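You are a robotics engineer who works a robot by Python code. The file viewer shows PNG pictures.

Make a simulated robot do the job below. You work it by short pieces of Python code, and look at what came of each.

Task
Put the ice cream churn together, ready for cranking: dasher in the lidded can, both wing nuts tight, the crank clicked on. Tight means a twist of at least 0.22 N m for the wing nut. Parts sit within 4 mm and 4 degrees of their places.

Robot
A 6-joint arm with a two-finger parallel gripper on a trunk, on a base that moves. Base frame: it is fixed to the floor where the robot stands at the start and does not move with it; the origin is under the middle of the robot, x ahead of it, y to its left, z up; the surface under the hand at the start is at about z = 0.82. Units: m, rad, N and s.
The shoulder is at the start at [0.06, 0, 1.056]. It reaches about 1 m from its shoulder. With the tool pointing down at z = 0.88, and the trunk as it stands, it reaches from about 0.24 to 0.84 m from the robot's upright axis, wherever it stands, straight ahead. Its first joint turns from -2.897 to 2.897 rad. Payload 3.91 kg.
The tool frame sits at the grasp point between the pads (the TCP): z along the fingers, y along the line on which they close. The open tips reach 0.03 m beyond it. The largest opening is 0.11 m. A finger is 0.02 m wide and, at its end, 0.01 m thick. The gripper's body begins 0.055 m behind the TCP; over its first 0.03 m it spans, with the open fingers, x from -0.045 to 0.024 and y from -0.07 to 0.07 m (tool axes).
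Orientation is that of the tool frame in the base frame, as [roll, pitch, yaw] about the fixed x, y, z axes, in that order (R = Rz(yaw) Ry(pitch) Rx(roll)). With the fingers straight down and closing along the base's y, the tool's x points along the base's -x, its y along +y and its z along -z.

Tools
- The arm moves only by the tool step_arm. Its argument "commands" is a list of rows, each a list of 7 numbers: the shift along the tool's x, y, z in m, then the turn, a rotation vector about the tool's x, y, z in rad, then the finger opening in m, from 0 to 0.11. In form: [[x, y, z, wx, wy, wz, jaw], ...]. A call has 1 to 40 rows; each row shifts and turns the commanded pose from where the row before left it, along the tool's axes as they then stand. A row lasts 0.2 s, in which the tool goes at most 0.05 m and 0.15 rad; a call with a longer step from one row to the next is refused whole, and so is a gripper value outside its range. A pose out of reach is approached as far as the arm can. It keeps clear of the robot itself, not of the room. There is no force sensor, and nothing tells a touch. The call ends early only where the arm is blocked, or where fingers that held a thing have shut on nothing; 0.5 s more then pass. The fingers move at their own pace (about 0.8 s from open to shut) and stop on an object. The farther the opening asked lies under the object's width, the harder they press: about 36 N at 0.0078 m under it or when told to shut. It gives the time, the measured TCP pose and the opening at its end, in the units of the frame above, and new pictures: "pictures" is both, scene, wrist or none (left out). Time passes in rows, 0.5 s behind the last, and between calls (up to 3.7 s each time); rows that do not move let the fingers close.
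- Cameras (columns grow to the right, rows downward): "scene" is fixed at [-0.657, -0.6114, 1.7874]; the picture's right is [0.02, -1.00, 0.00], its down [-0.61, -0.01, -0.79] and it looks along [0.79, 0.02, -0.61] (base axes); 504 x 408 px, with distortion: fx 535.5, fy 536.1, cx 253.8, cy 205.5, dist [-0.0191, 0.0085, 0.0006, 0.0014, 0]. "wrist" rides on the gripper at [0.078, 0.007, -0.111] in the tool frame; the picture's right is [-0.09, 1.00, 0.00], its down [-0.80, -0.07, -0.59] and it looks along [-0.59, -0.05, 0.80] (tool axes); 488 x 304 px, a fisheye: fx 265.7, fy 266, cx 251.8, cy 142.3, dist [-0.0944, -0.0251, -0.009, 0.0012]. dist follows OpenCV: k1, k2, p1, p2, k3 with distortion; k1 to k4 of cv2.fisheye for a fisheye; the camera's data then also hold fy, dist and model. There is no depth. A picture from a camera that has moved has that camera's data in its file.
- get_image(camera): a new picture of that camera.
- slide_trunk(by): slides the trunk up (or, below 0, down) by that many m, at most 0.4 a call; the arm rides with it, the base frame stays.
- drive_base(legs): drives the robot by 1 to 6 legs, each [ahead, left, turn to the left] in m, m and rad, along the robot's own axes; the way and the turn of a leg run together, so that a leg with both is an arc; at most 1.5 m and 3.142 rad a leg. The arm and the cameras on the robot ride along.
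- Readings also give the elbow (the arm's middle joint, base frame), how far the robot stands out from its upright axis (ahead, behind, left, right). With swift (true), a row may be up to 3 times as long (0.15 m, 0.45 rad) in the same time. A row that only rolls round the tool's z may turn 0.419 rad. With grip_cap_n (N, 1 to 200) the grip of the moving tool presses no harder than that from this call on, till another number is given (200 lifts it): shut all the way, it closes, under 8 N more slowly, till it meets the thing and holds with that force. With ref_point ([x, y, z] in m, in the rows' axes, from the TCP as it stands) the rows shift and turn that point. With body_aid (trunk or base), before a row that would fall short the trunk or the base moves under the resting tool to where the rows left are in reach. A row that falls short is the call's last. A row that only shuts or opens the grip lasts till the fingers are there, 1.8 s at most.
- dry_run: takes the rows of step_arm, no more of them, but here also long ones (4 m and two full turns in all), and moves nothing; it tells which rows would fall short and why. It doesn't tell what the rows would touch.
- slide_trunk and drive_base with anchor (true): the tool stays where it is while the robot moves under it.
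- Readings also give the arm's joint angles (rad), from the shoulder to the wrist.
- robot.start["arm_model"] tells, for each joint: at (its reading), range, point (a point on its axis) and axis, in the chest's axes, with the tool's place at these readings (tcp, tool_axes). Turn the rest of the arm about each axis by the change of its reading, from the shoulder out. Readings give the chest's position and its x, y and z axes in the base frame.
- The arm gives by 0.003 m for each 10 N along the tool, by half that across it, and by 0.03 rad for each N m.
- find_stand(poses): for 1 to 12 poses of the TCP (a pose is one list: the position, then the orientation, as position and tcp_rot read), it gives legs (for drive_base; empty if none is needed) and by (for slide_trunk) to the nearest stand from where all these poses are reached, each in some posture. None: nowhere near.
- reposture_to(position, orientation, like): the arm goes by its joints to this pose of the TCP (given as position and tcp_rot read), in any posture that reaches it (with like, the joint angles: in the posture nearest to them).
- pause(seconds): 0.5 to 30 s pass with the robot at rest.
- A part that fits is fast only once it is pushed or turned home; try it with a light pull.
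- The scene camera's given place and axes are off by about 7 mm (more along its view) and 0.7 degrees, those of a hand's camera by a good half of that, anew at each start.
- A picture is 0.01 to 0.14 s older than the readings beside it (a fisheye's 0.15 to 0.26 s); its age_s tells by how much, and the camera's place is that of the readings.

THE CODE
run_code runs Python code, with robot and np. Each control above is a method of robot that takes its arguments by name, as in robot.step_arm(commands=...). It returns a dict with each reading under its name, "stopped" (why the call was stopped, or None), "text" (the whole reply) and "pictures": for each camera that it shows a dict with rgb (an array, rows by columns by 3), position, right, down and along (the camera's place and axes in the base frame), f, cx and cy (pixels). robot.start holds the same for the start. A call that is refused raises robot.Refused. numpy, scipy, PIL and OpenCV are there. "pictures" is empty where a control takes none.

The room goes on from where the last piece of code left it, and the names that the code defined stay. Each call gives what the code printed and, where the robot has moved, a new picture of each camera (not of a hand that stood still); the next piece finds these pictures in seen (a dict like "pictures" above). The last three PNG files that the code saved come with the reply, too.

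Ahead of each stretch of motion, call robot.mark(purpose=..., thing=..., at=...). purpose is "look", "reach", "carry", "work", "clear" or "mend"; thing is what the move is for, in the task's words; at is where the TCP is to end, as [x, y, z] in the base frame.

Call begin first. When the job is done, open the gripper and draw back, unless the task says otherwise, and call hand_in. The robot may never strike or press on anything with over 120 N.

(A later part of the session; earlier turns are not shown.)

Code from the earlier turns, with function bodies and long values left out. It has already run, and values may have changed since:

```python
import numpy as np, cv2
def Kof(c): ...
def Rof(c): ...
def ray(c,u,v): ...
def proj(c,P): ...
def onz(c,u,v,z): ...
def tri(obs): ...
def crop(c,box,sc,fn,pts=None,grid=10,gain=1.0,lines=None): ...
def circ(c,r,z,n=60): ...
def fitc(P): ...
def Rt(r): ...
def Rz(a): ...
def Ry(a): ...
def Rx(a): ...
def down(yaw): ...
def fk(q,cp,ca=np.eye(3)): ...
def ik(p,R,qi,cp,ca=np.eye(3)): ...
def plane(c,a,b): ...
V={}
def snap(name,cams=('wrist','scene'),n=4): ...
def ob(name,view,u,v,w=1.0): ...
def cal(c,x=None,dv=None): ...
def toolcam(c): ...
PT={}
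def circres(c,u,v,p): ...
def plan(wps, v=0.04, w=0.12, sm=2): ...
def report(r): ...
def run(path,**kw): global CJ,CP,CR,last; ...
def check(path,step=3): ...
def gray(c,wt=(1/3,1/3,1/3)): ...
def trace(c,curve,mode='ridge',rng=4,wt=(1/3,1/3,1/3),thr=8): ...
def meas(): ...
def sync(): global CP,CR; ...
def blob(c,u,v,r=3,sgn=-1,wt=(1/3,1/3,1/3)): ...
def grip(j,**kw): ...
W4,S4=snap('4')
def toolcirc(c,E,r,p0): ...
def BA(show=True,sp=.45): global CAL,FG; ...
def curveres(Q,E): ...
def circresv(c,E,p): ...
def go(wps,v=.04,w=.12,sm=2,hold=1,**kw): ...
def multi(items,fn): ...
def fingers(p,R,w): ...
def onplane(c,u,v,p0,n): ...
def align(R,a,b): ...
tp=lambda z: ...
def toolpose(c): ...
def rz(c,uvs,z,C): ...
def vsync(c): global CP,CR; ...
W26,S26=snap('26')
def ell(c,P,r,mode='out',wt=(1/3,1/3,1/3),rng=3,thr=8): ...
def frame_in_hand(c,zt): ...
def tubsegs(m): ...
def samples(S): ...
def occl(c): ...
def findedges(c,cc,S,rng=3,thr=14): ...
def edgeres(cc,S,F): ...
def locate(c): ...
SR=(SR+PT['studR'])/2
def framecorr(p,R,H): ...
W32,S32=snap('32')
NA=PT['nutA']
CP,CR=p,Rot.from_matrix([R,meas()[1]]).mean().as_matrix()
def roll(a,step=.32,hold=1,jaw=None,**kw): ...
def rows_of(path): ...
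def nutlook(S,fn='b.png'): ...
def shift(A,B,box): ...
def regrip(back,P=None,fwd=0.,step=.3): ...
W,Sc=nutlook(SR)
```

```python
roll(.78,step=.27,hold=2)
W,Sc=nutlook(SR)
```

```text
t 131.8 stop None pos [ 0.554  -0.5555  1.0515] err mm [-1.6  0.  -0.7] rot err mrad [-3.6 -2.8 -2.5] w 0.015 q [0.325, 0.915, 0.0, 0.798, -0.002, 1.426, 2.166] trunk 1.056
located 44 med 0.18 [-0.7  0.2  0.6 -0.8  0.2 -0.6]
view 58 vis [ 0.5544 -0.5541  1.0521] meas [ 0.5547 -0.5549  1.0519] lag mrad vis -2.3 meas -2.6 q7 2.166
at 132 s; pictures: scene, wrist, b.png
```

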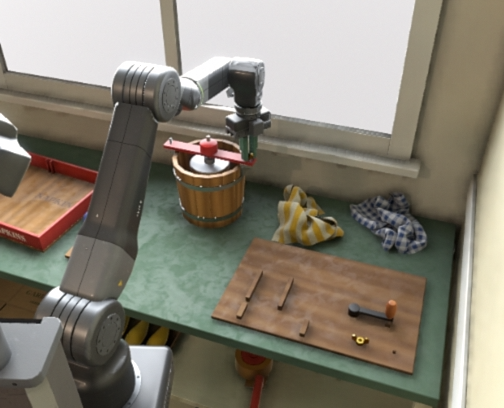

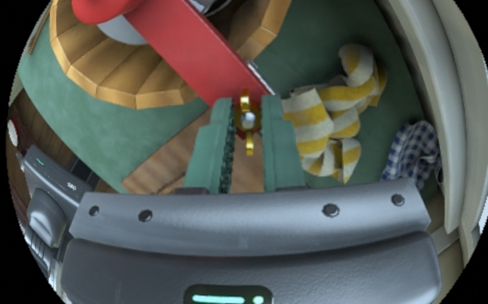

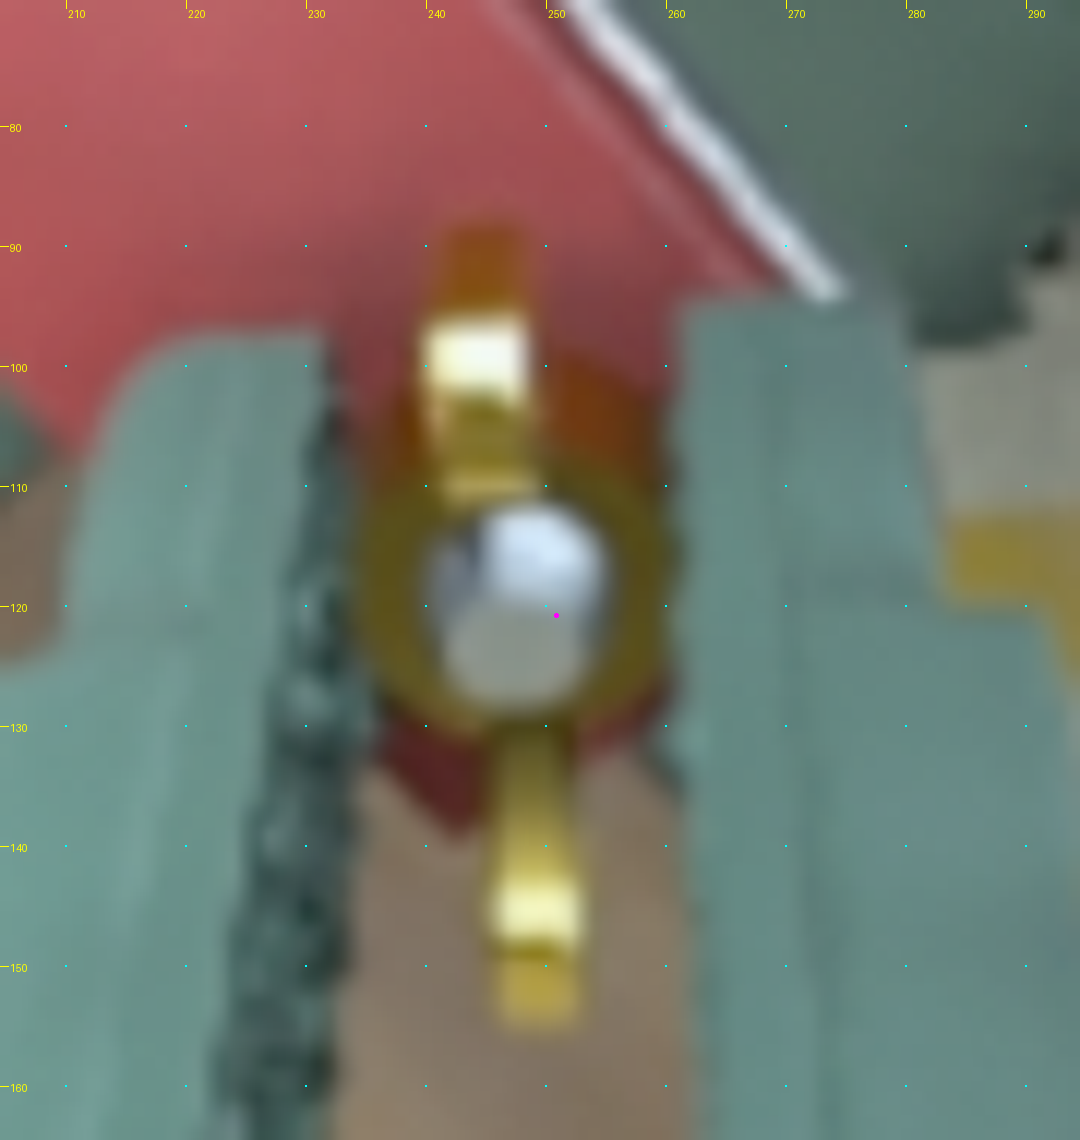

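```python
roll(.78,step=.27,hold=2)
W,Sc=nutlook(SR)
```

```text
t 133.4 stop None pos [ 0.554  -0.5555  1.0513] err mm [-1.6  0.  -0.9] rot err mrad [-1.8 -1.8 -0.5] w 0.015 q [0.325, 0.911, 0.0, 0.801, 0.0, 1.424, 2.944] trunk 1.0559
located 51 med 0.21 [-0.   0.1  0.1  0.1  0.8  0.4]
view 59 vis [ 0.5558 -0.5552  1.0518] meas [ 0.5551 -0.5554  1.0515] lag mrad vis -2.0 meas -1.1 q7 2.944
at 133 s; pictures: scene, wrist, b.png
```

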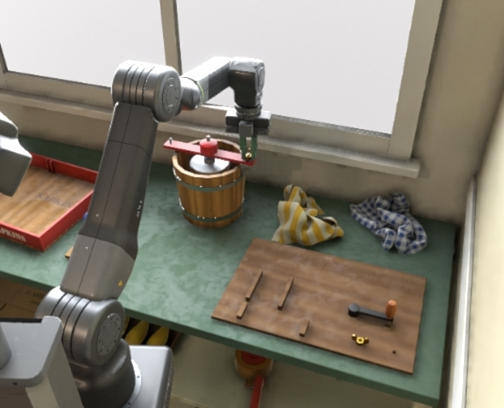

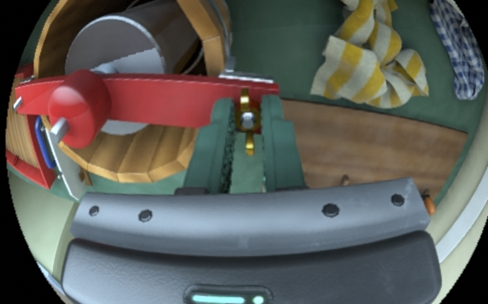

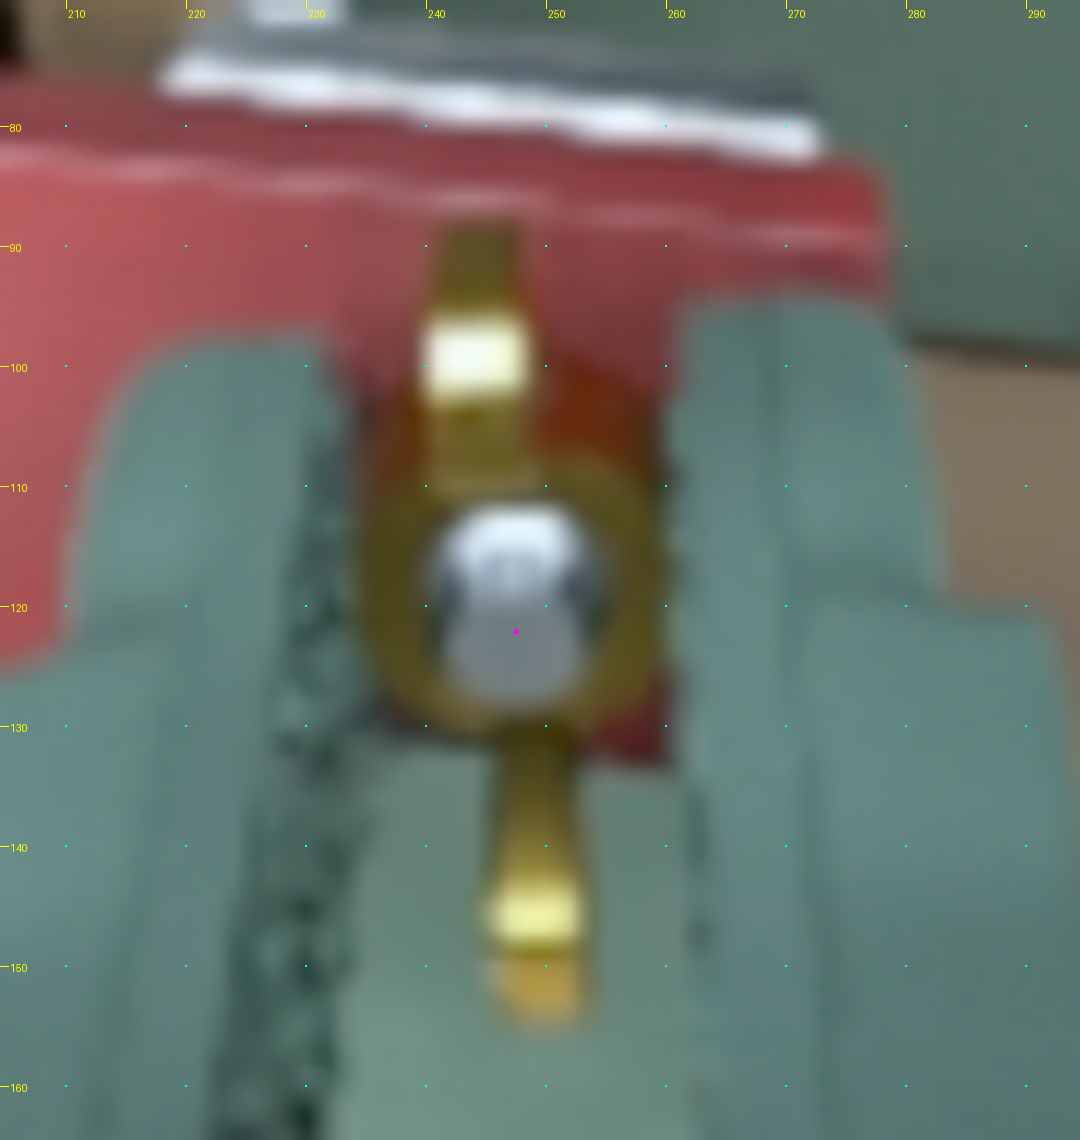

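```python
print('tub shift px',shift(S32,Sc,(175,170,245,228)),shift(S32,Sc,(160,134,185,156)))
regrip(np.pi+.01,fwd=.7,step=.25)
W,Sc=nutlook(SR)
print('tub shift px',shift(S32,Sc,(175,170,245,228)),shift(S32,Sc,(160,134,185,156)))
```

```text
tub shift px (array([0.0163, 0.0504], dtype=float32), 0.957) (array([ 0.31  , -0.0163], dtype=float32), 0.986)
t 139.0 stop None pos [ 0.5539 -0.5543  1.0534] err mm [-1.7  1.2  1.2] rot err mrad [-1.1 -0.2 -5.1] w 0.015 q [0.325, 0.911, 0.0, 0.798, -0.002, 1.429, 0.496] trunk 1.0559
located 55 med 0.11 [ 0.8 -1.6  0.   0.3  0.4 -0.9]
view 60 vis [ 0.5538 -0.554   1.0533] meas [ 0.5538 -0.555   1.0538] lag mrad vis -1.9 meas -4.0 q7 0.496
tub shift px (array([0.0155, 0.0902], dtype=float32), 0.958) (array([ 0.3303, -0.0103], dtype=float32), 0.985)
at 139 s; pictures: scene, wrist, b.png
```

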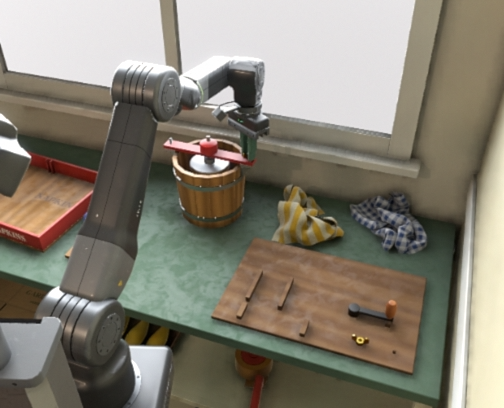

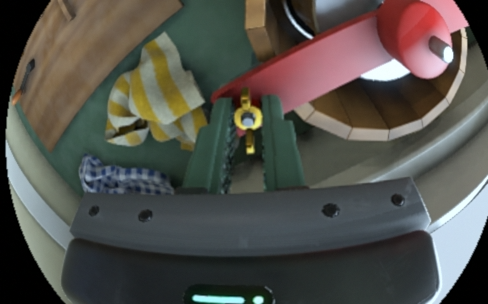

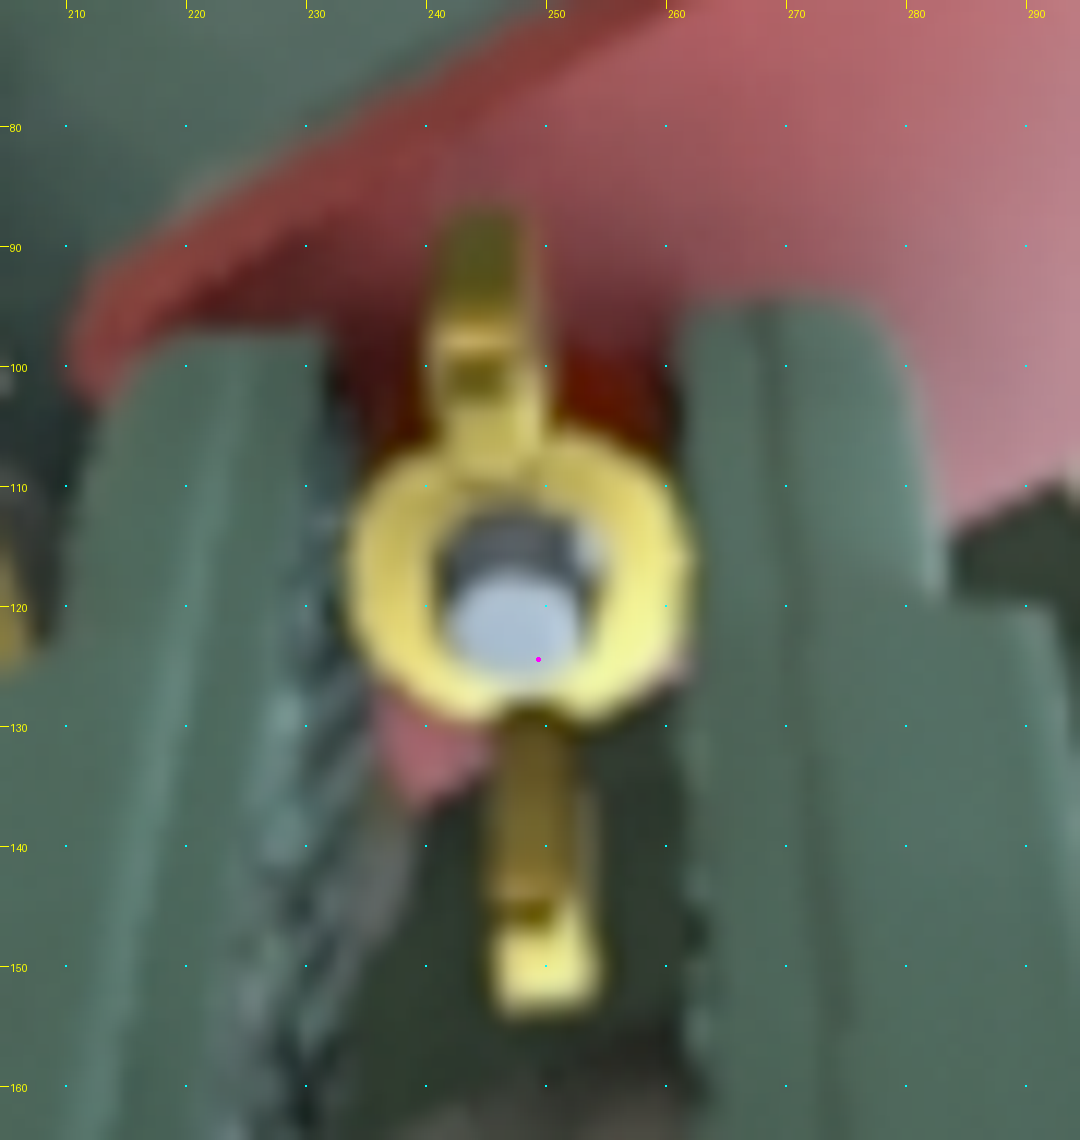

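```python
NB=PT['nutB']
multi([(cal(Sc),(295,255,325,285),24,dict(grid=5,pts=[NA,NA-[0,0,.0128]])),(cal(Sc),(345,325,375,355),24,dict(grid=5,lines=[circ(NB,.0082,NB[2]),circ(NB,.0082,.8283)]))],'a.png')
multi([(cal(W26),(58,78,98,115),20,dict(grid=5,gain=1.5,lines=[circ(NB,.0082,NB[2]),circ(NB,.0082,.8283)])),(cal(W4),(130,30,170,75),18,dict(grid=5,gain=1.5,lines=[circ(NA,.0082,NA[2]),circ(NA,.0082,.8283)]))],'b.png')
multi([(cal(V[k]),(236,143,262,170),20,dict(grid=5,lines=[circ(SR,.0082,1.0193)])) for k in('S44','S59','S60')],'c.png')
```

```text
at 139 s; pictures: a.png, b.png, c.png
```

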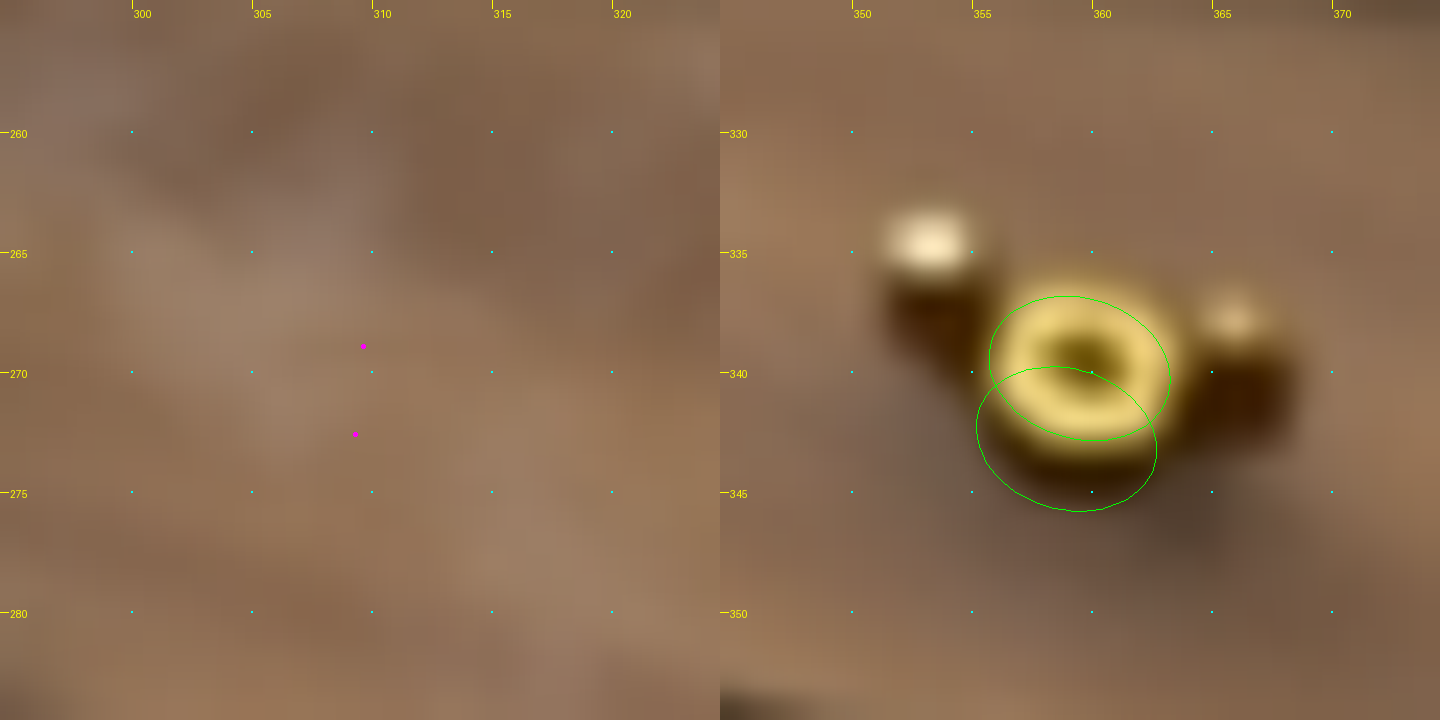

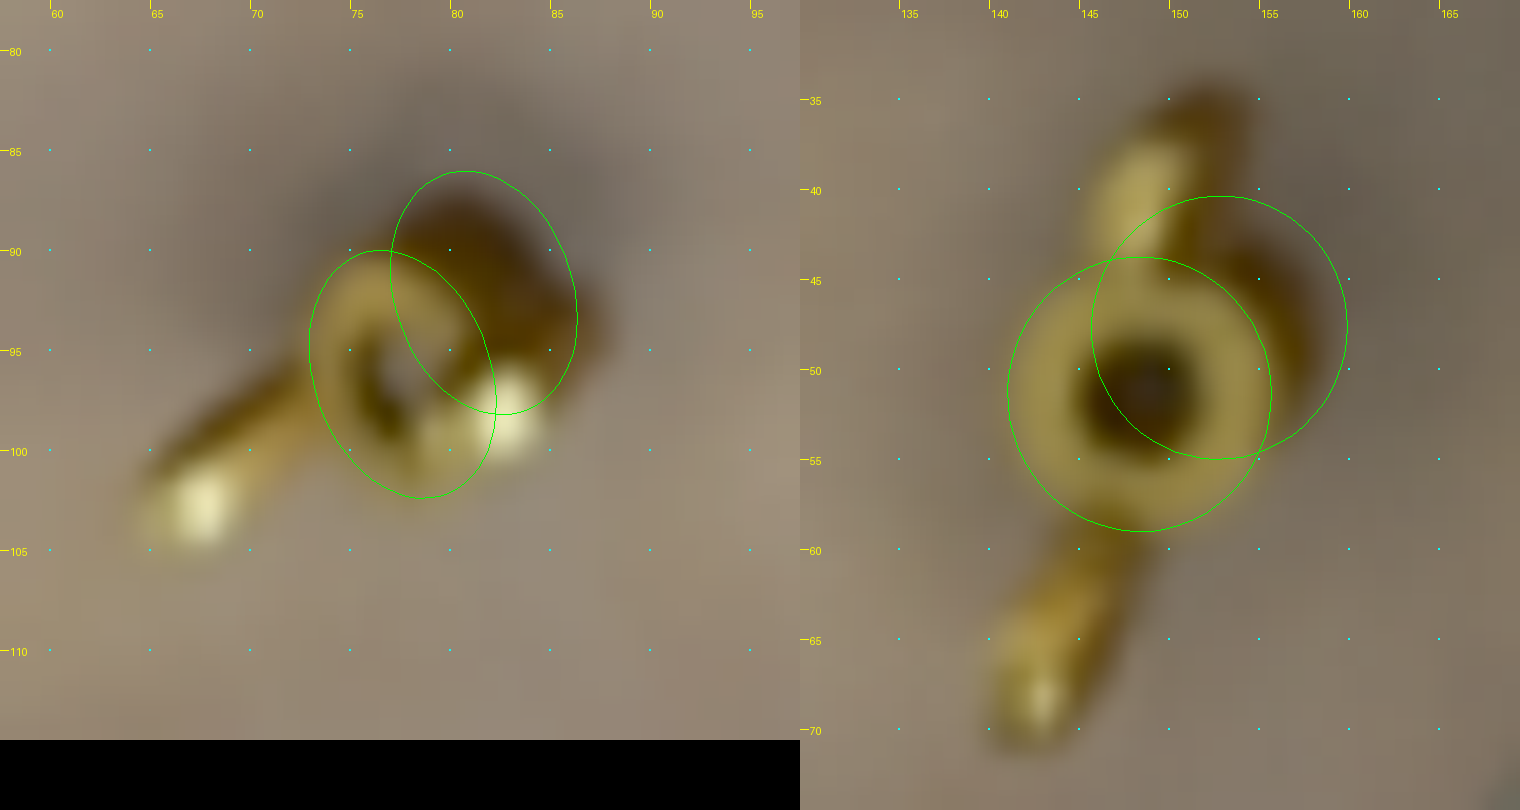

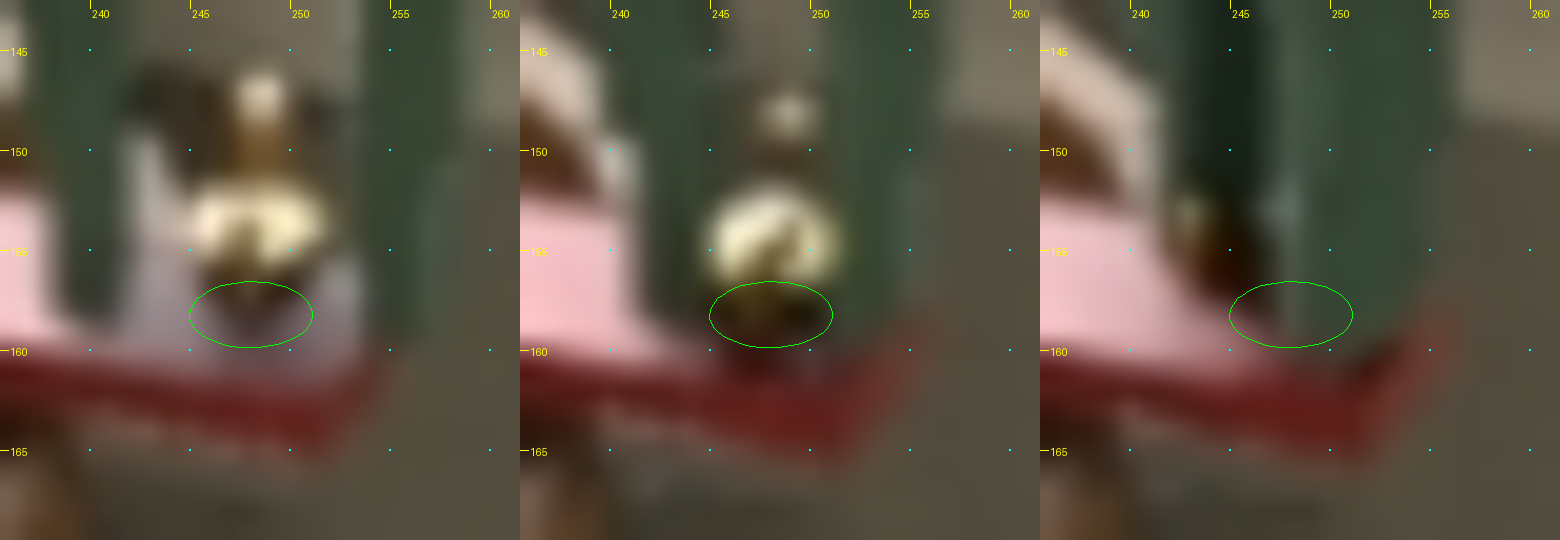

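```python
roll(1.22,step=.31,hold=2)
W,Sc=nutlook(SR)
```

```text
t 140.7 stop None pos [ 0.5558 -0.5557  1.0522] err mm [ 0.2 -0.2  0. ] rot err mrad [-1.5  1.4  0.9] w 0.015 q [0.323, 0.911, 0.0, 0.798, -0.002, 1.428, 1.714] trunk 1.0559
located 37 med 0.09 [ 0.5 -0.9  0.2  0.3  0.5  0.5]
view 61 vis [ 0.5558 -0.554   1.0535] meas [ 0.5553 -0.5549  1.0532] lag mrad vis 0.4 meas 0.4 q7 1.714
at 141 s; pictures: scene, wrist, b.png
```

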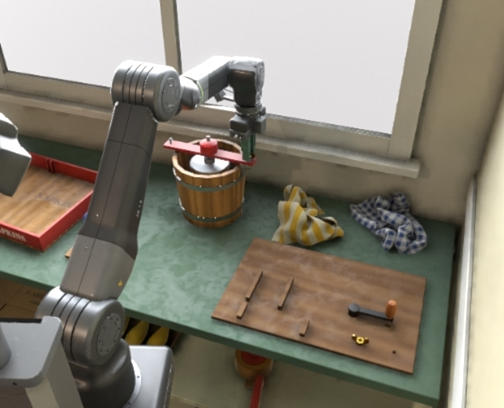

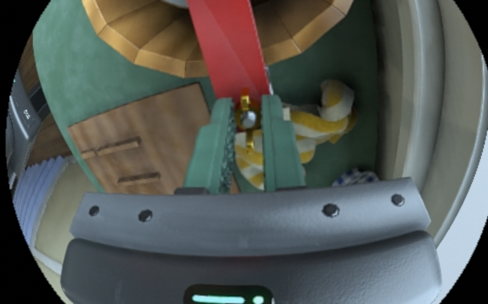

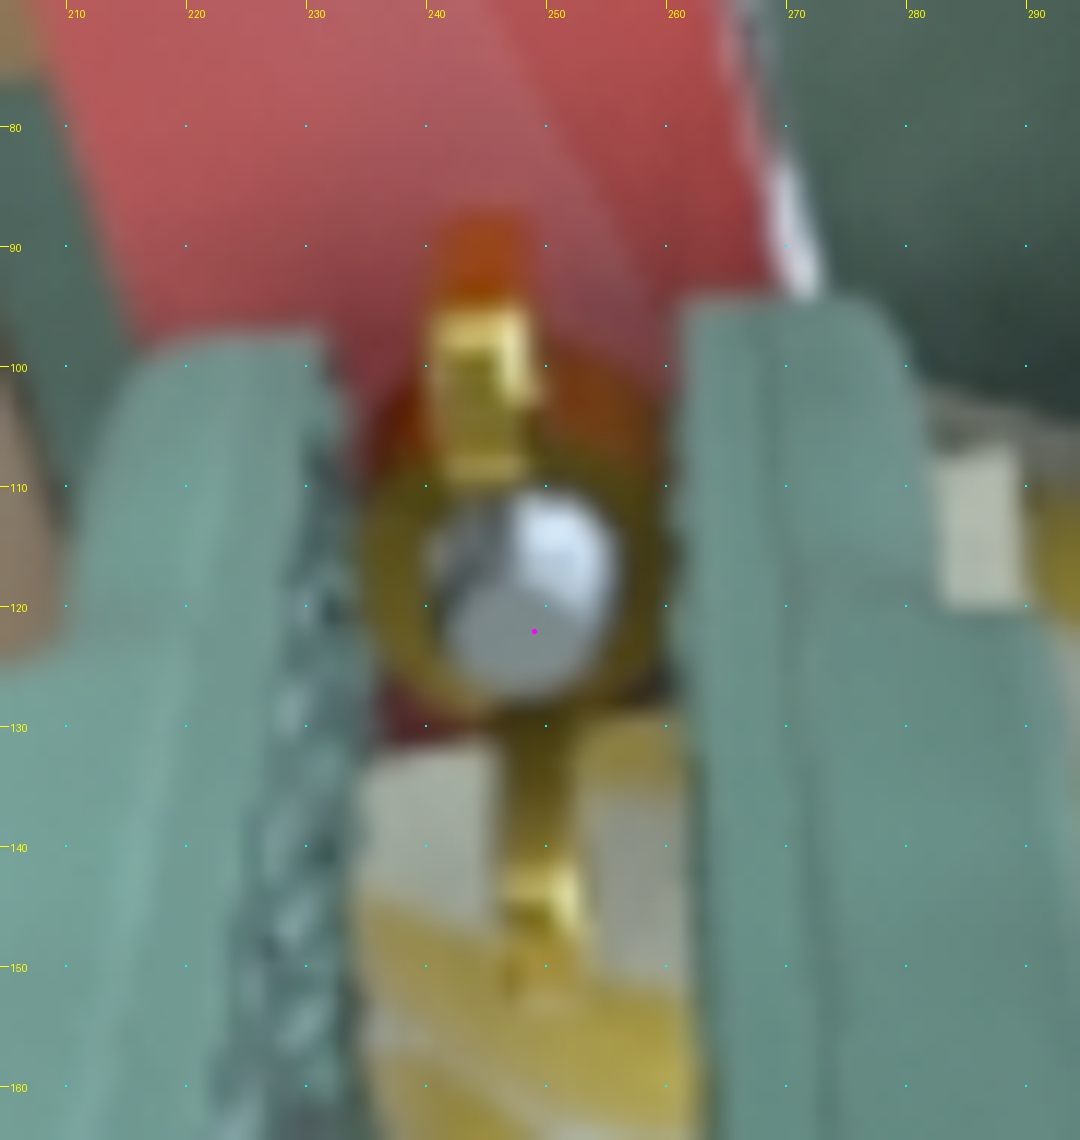

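```python
roll(1.22,step=.31,hold=2)
W,Sc=nutlook(SR)
```

```text
t 142.0 stop None pos [ 0.556  -0.5556  1.0535] err mm [ 0.4 -0.1  1.3] rot err mrad [-1.9 -2.8 -3.1] w 0.015 q [0.325, 0.911, 0.0, 0.798, -0.002, 1.428, 2.936] trunk 1.0559
located 54 med 0.16 [-0.1  0.4  1.  -0.4  1.3 -0.4]
view 62 vis [ 0.5545 -0.5546  1.0539] meas [ 0.5559 -0.5551  1.0539] lag mrad vis -0.8 meas -3.0 q7 2.936
at 142 s; pictures: scene, wrist, b.png
```

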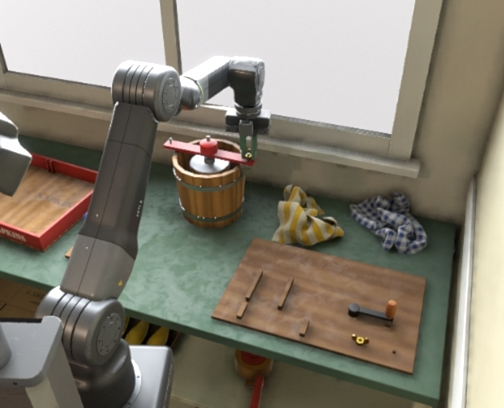

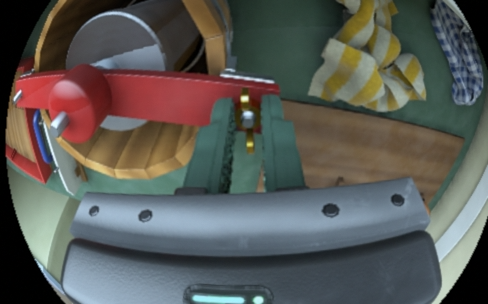

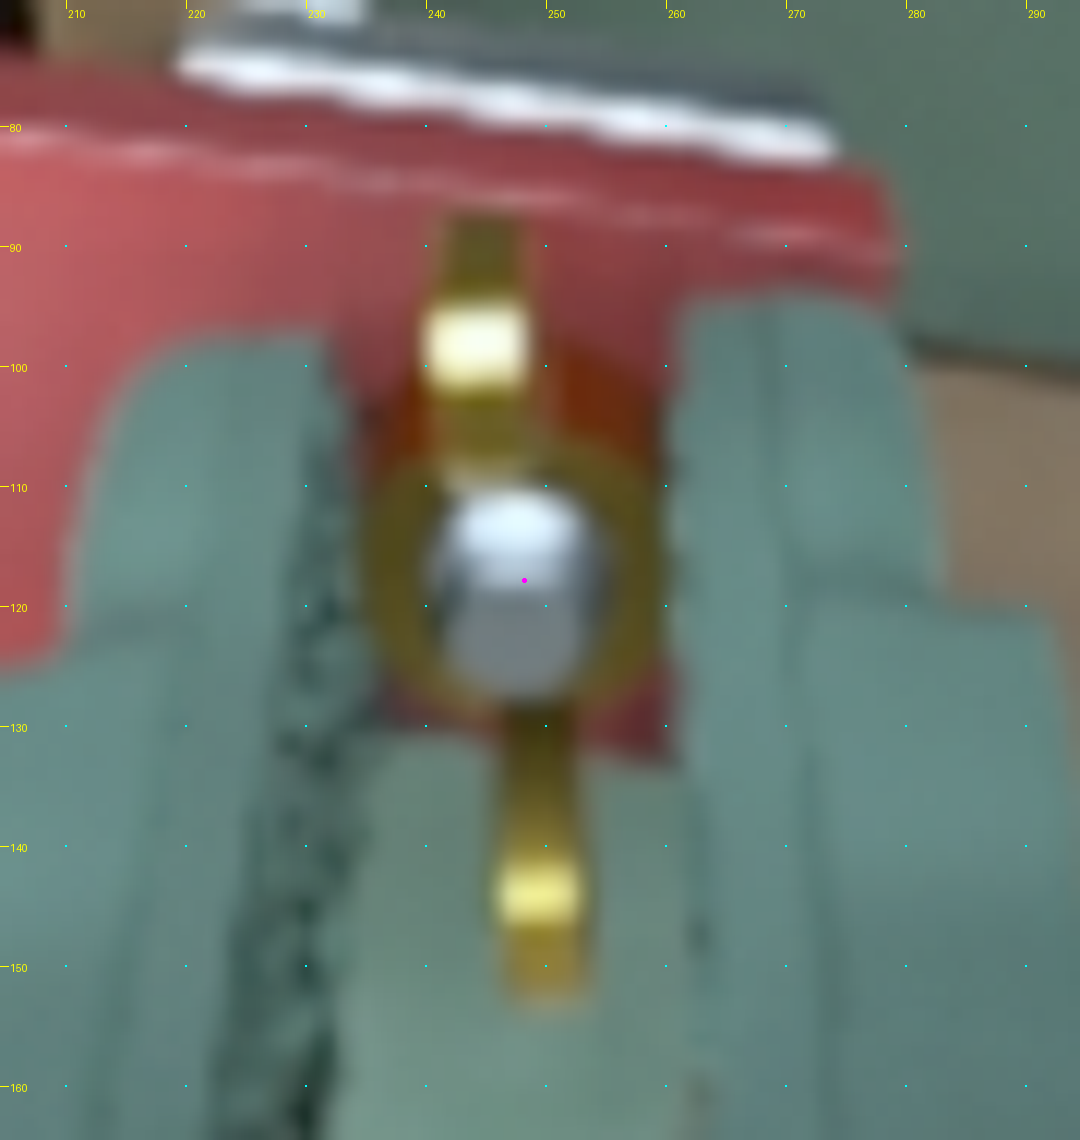

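```python
regrip(np.pi+.0,CP-[0,0,.0012],fwd=1.0,step=.26)
W,Sc=nutlook(SR)
```

```text
t 148.0 stop None pos [ 0.5548 -0.5549  1.0509] err mm [-0.8  0.6 -0.1] rot err mrad [-4.3 -0.3 -1.7] w 0.0149 q [0.323, 0.913, 0.0, 0.799, -0.005, 1.426, 0.796] trunk 1.0559
located 45 med 0.12 [ 0.2 -0.7 -0.1  0.2  0.2 -0.2]
view 63 vis [ 0.5547 -0.5546  1.051 ] meas [ 0.5548 -0.5551  1.0512] lag mrad vis -4.7 meas -3.3 q7 0.796
at 148 s; pictures: scene, wrist, b.png
```

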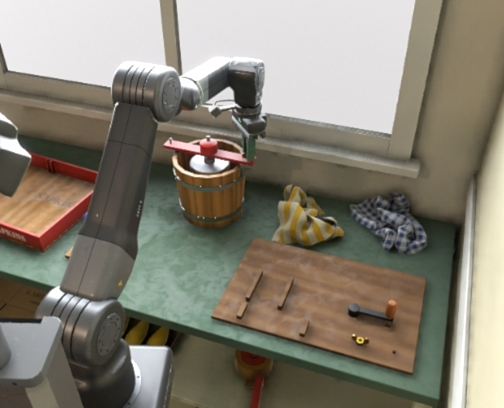

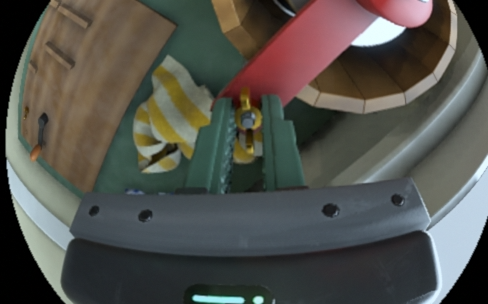

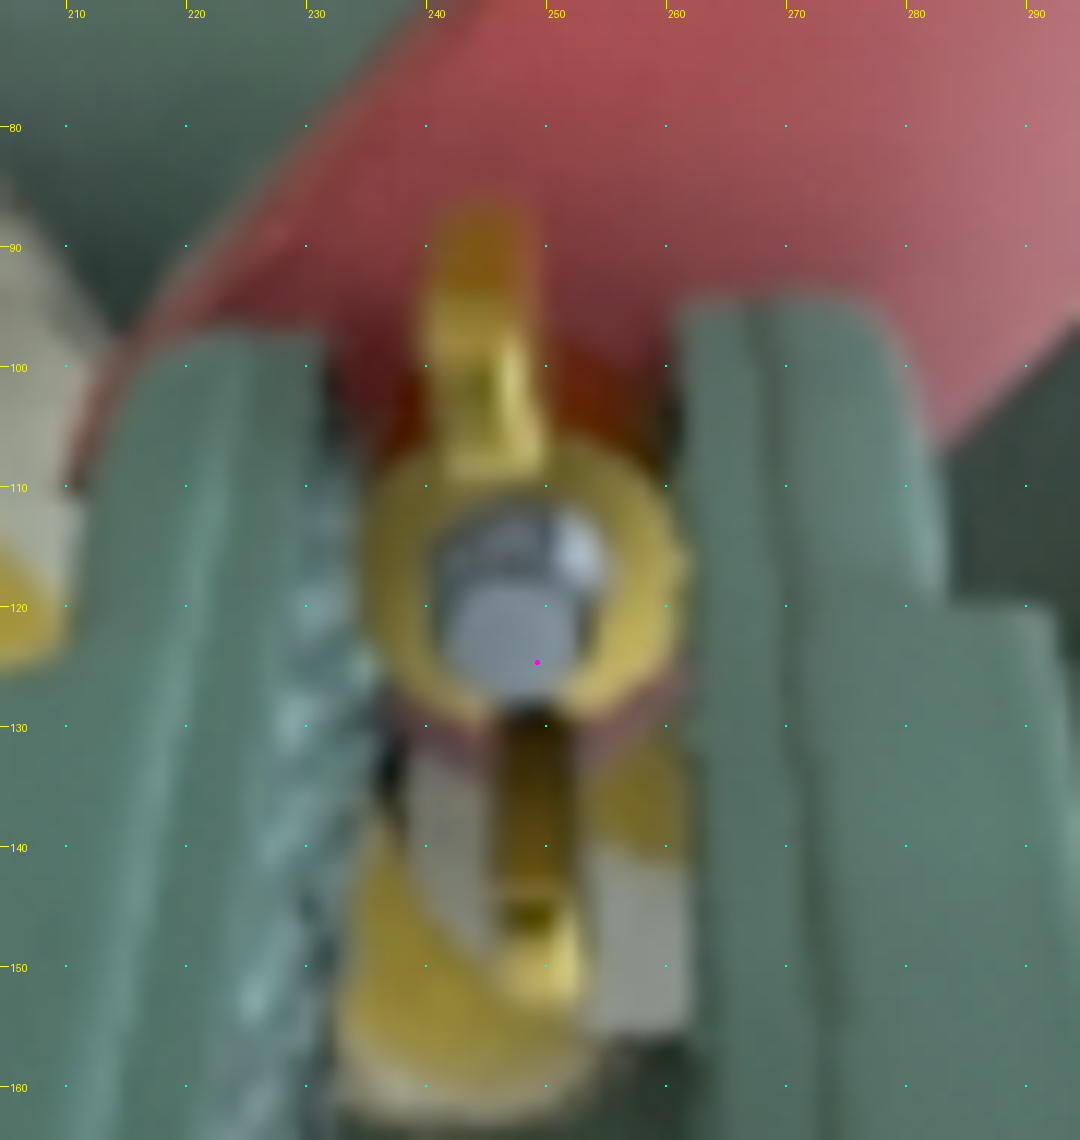

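```python
roll(1.07,step=.27,hold=2)
W,Sc=nutlook(SR)
```

```text
t 149.3 stop None pos [ 0.5545 -0.5548  1.0507] err mm [-1.1  0.7 -0.3] rot err mrad [-4.3 -2.6 -5.7] w 0.0149 q [0.323, 0.909, 0.0, 0.806, -0.005, 1.419, 1.868] trunk 1.0559
located 39 med 0.21 [-1.3  0.1  0.1 -0.2 -0.1 -1.1]
view 64 vis [ 0.5533 -0.554   1.0512] meas [ 0.5544 -0.5548  1.051 ] lag mrad vis -5.9 meas -5.9 q7 1.868
at 149 s; pictures: scene, wrist, b.png
```

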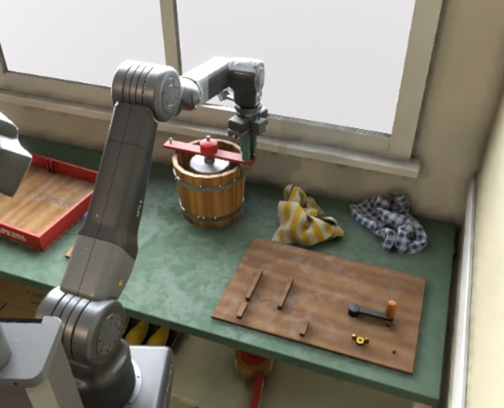

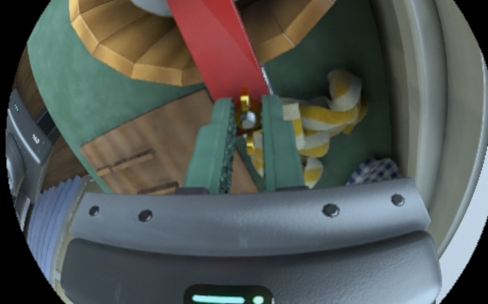

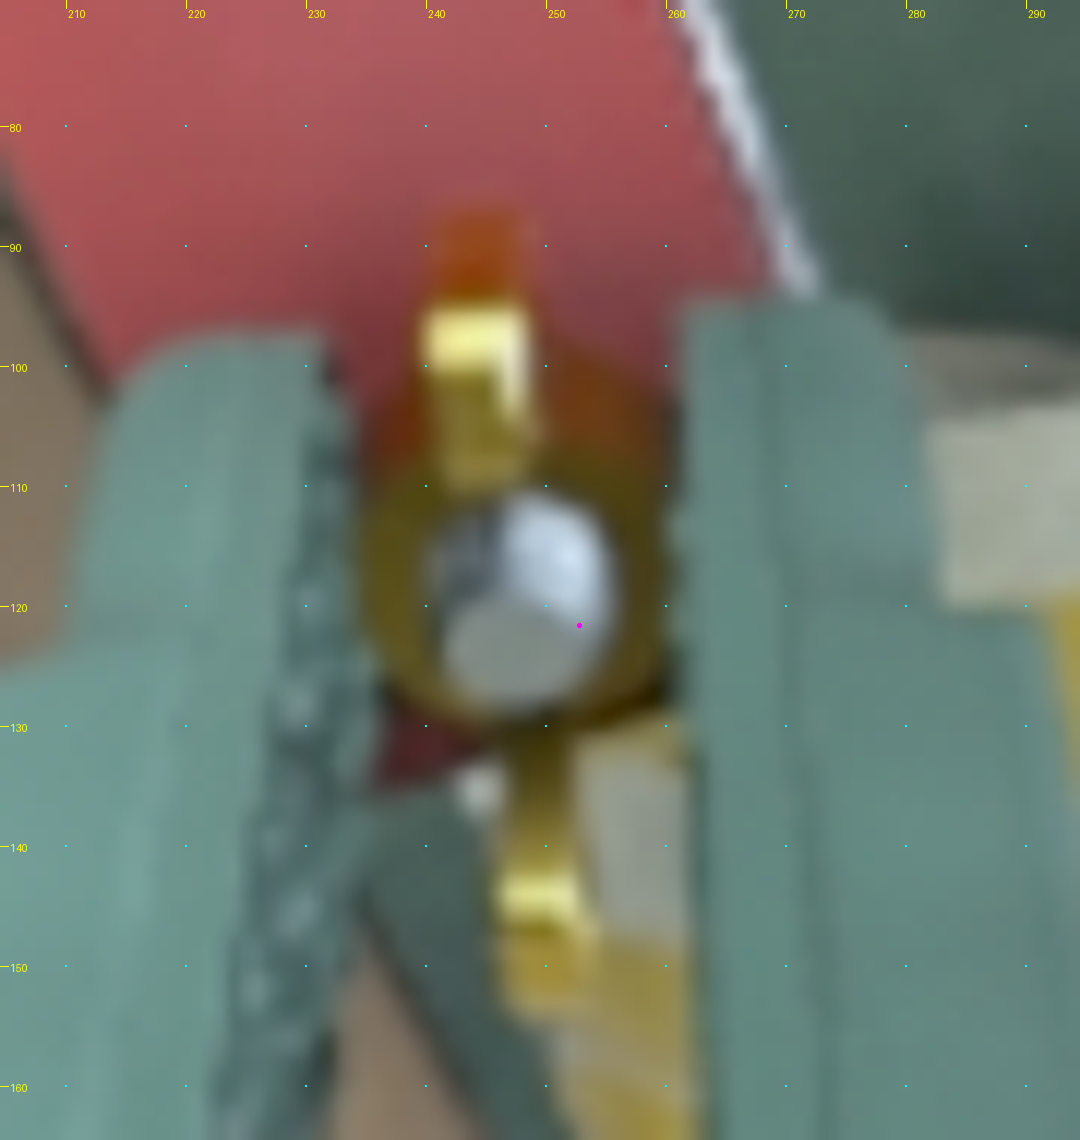

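```python
roll(1.07,step=.27,hold=2)
W,Sc=nutlook(SR)
multi([(V[k],(230,75,265,160),9,dict(grid=10,gain=1.4)) for k in('W51','W55','W59','W62','W65')],'a.png')
```

```text
t 150.6 stop None pos [ 0.5545 -0.5546  1.0505] err mm [-1.1  0.9 -0.5] rot err mrad [-3.9 -2.6 -5.7] w 0.0149 q [0.323, 0.911, 0.0, 0.805, -0.003, 1.421, 2.937] trunk 1.0559
located 48 med 0.20 [ 0.1  2.4  0.5 -0.6  0.9 -0.2]
view 65 vis [ 0.553 -0.554  1.052] meas [ 0.5549 -0.5544  1.0507] lag mrad vis -7.4 meas -6.1 q7 2.937
at 151 s; pictures: scene, wrist, b.png, a.png
```

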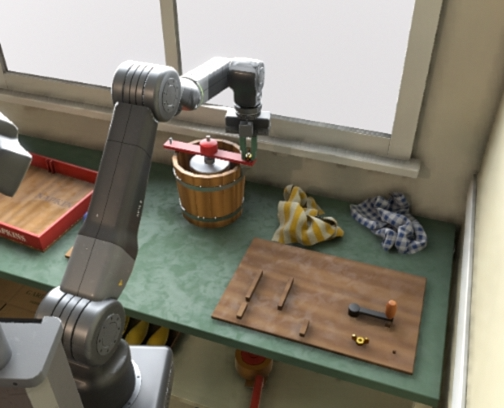

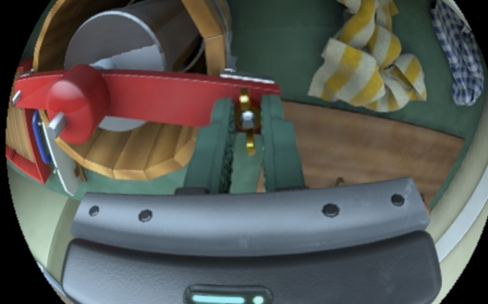

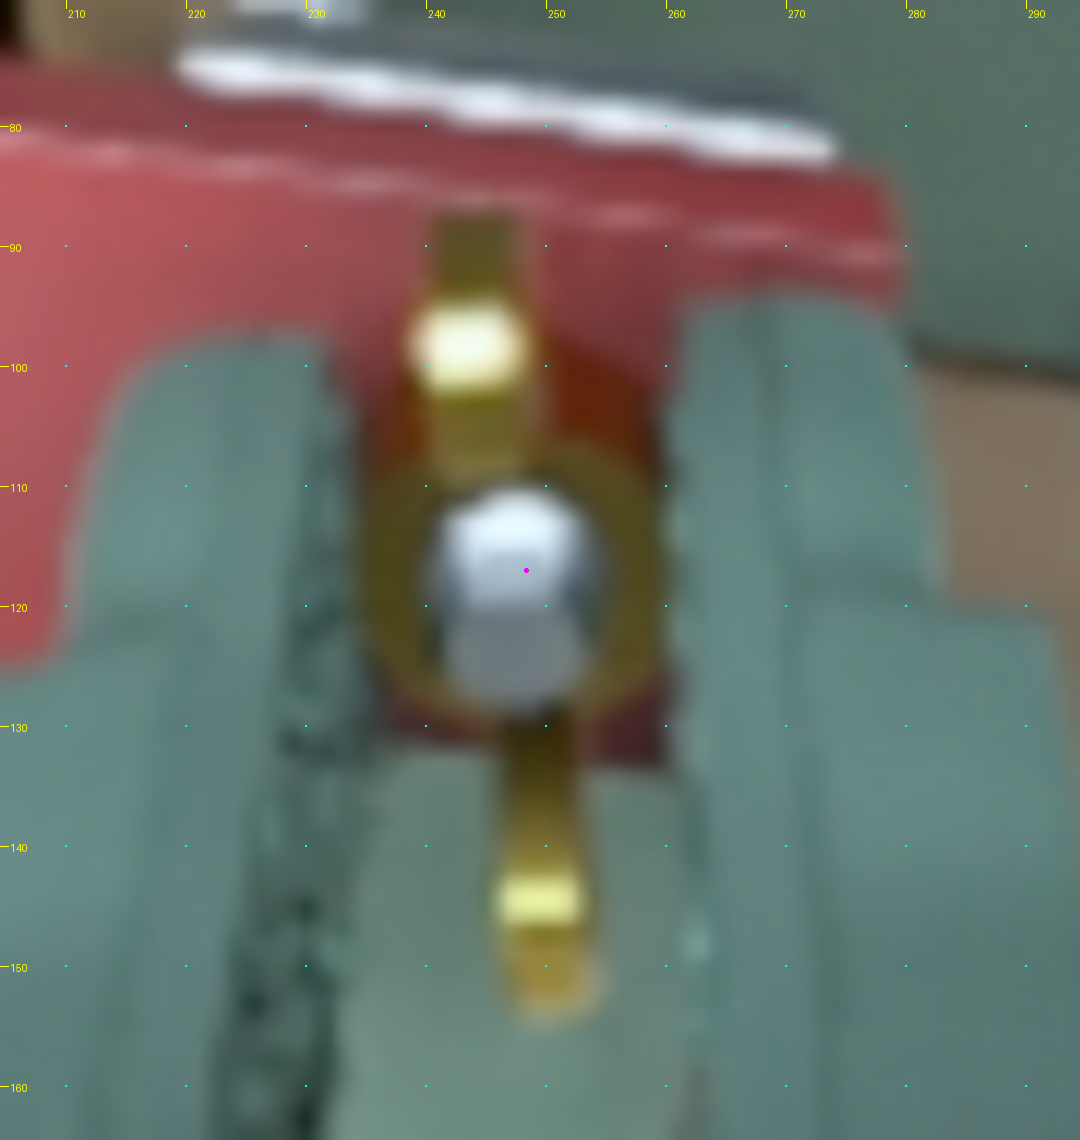

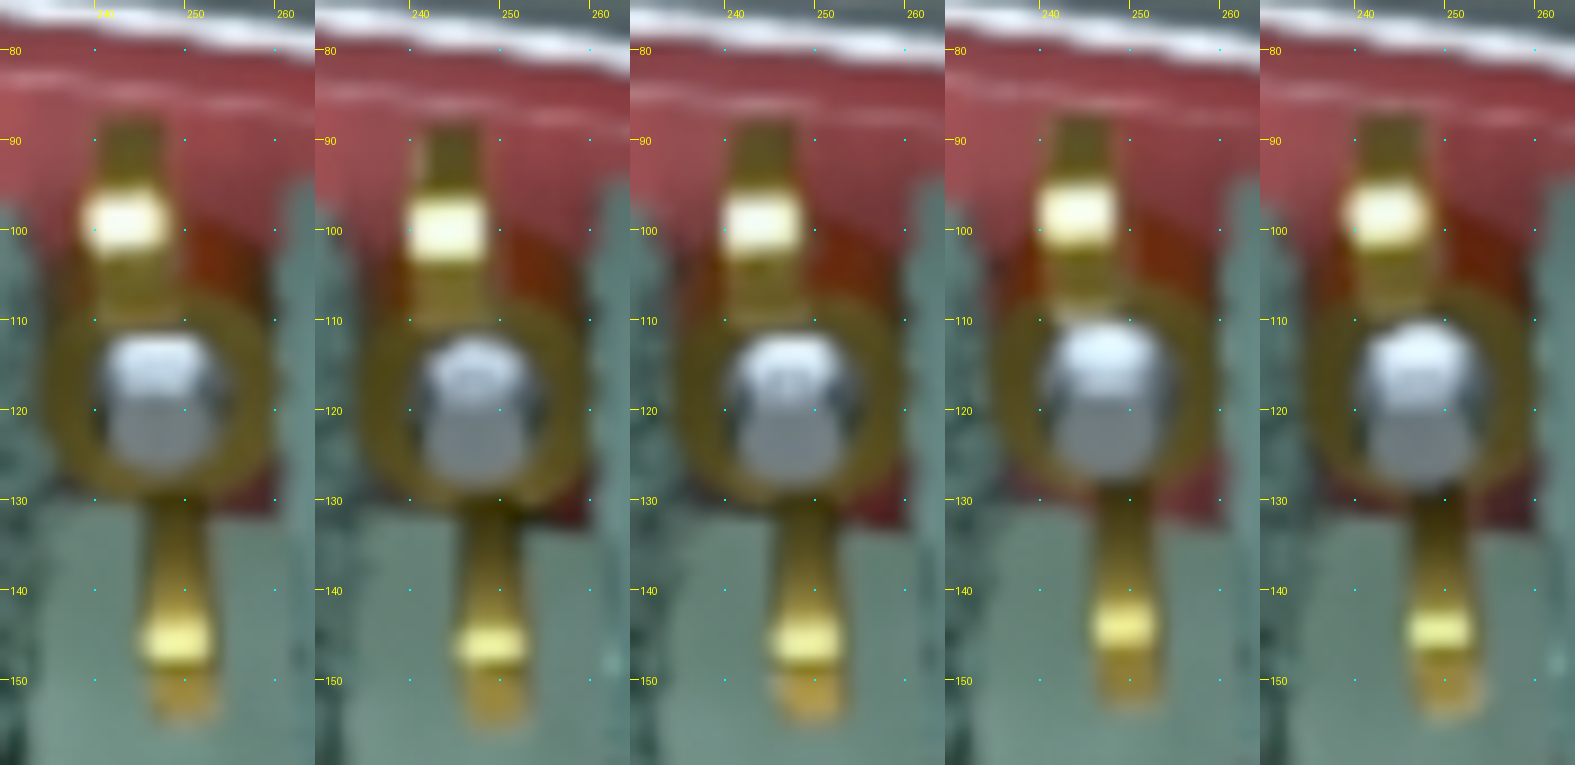

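```python
regrip(np.pi+.01,fwd=.9,step=.25)
W,Sc=nutlook(SR)
```

```text
t 156.7 stop None pos [ 0.5542 -0.5556  1.0505] err mm [-1.4 -0.1 -0.5] rot err mrad [-2.5 -3.5 -2.3] w 0.0139 q [0.325, 0.911, 0.0, 0.805, -0.002, 1.421, 0.682] trunk 1.0559
located 49 med 0.13 [ 2.1 -0.5  0.4 -0.1  0.1 -0.1]
view 66 vis [ 0.5547 -0.554   1.0508] meas [ 0.5535 -0.5553  1.0509] lag mrad vis -2.1 meas -2.6 q7 0.682
at 157 s; pictures: scene, wrist, b.png
```

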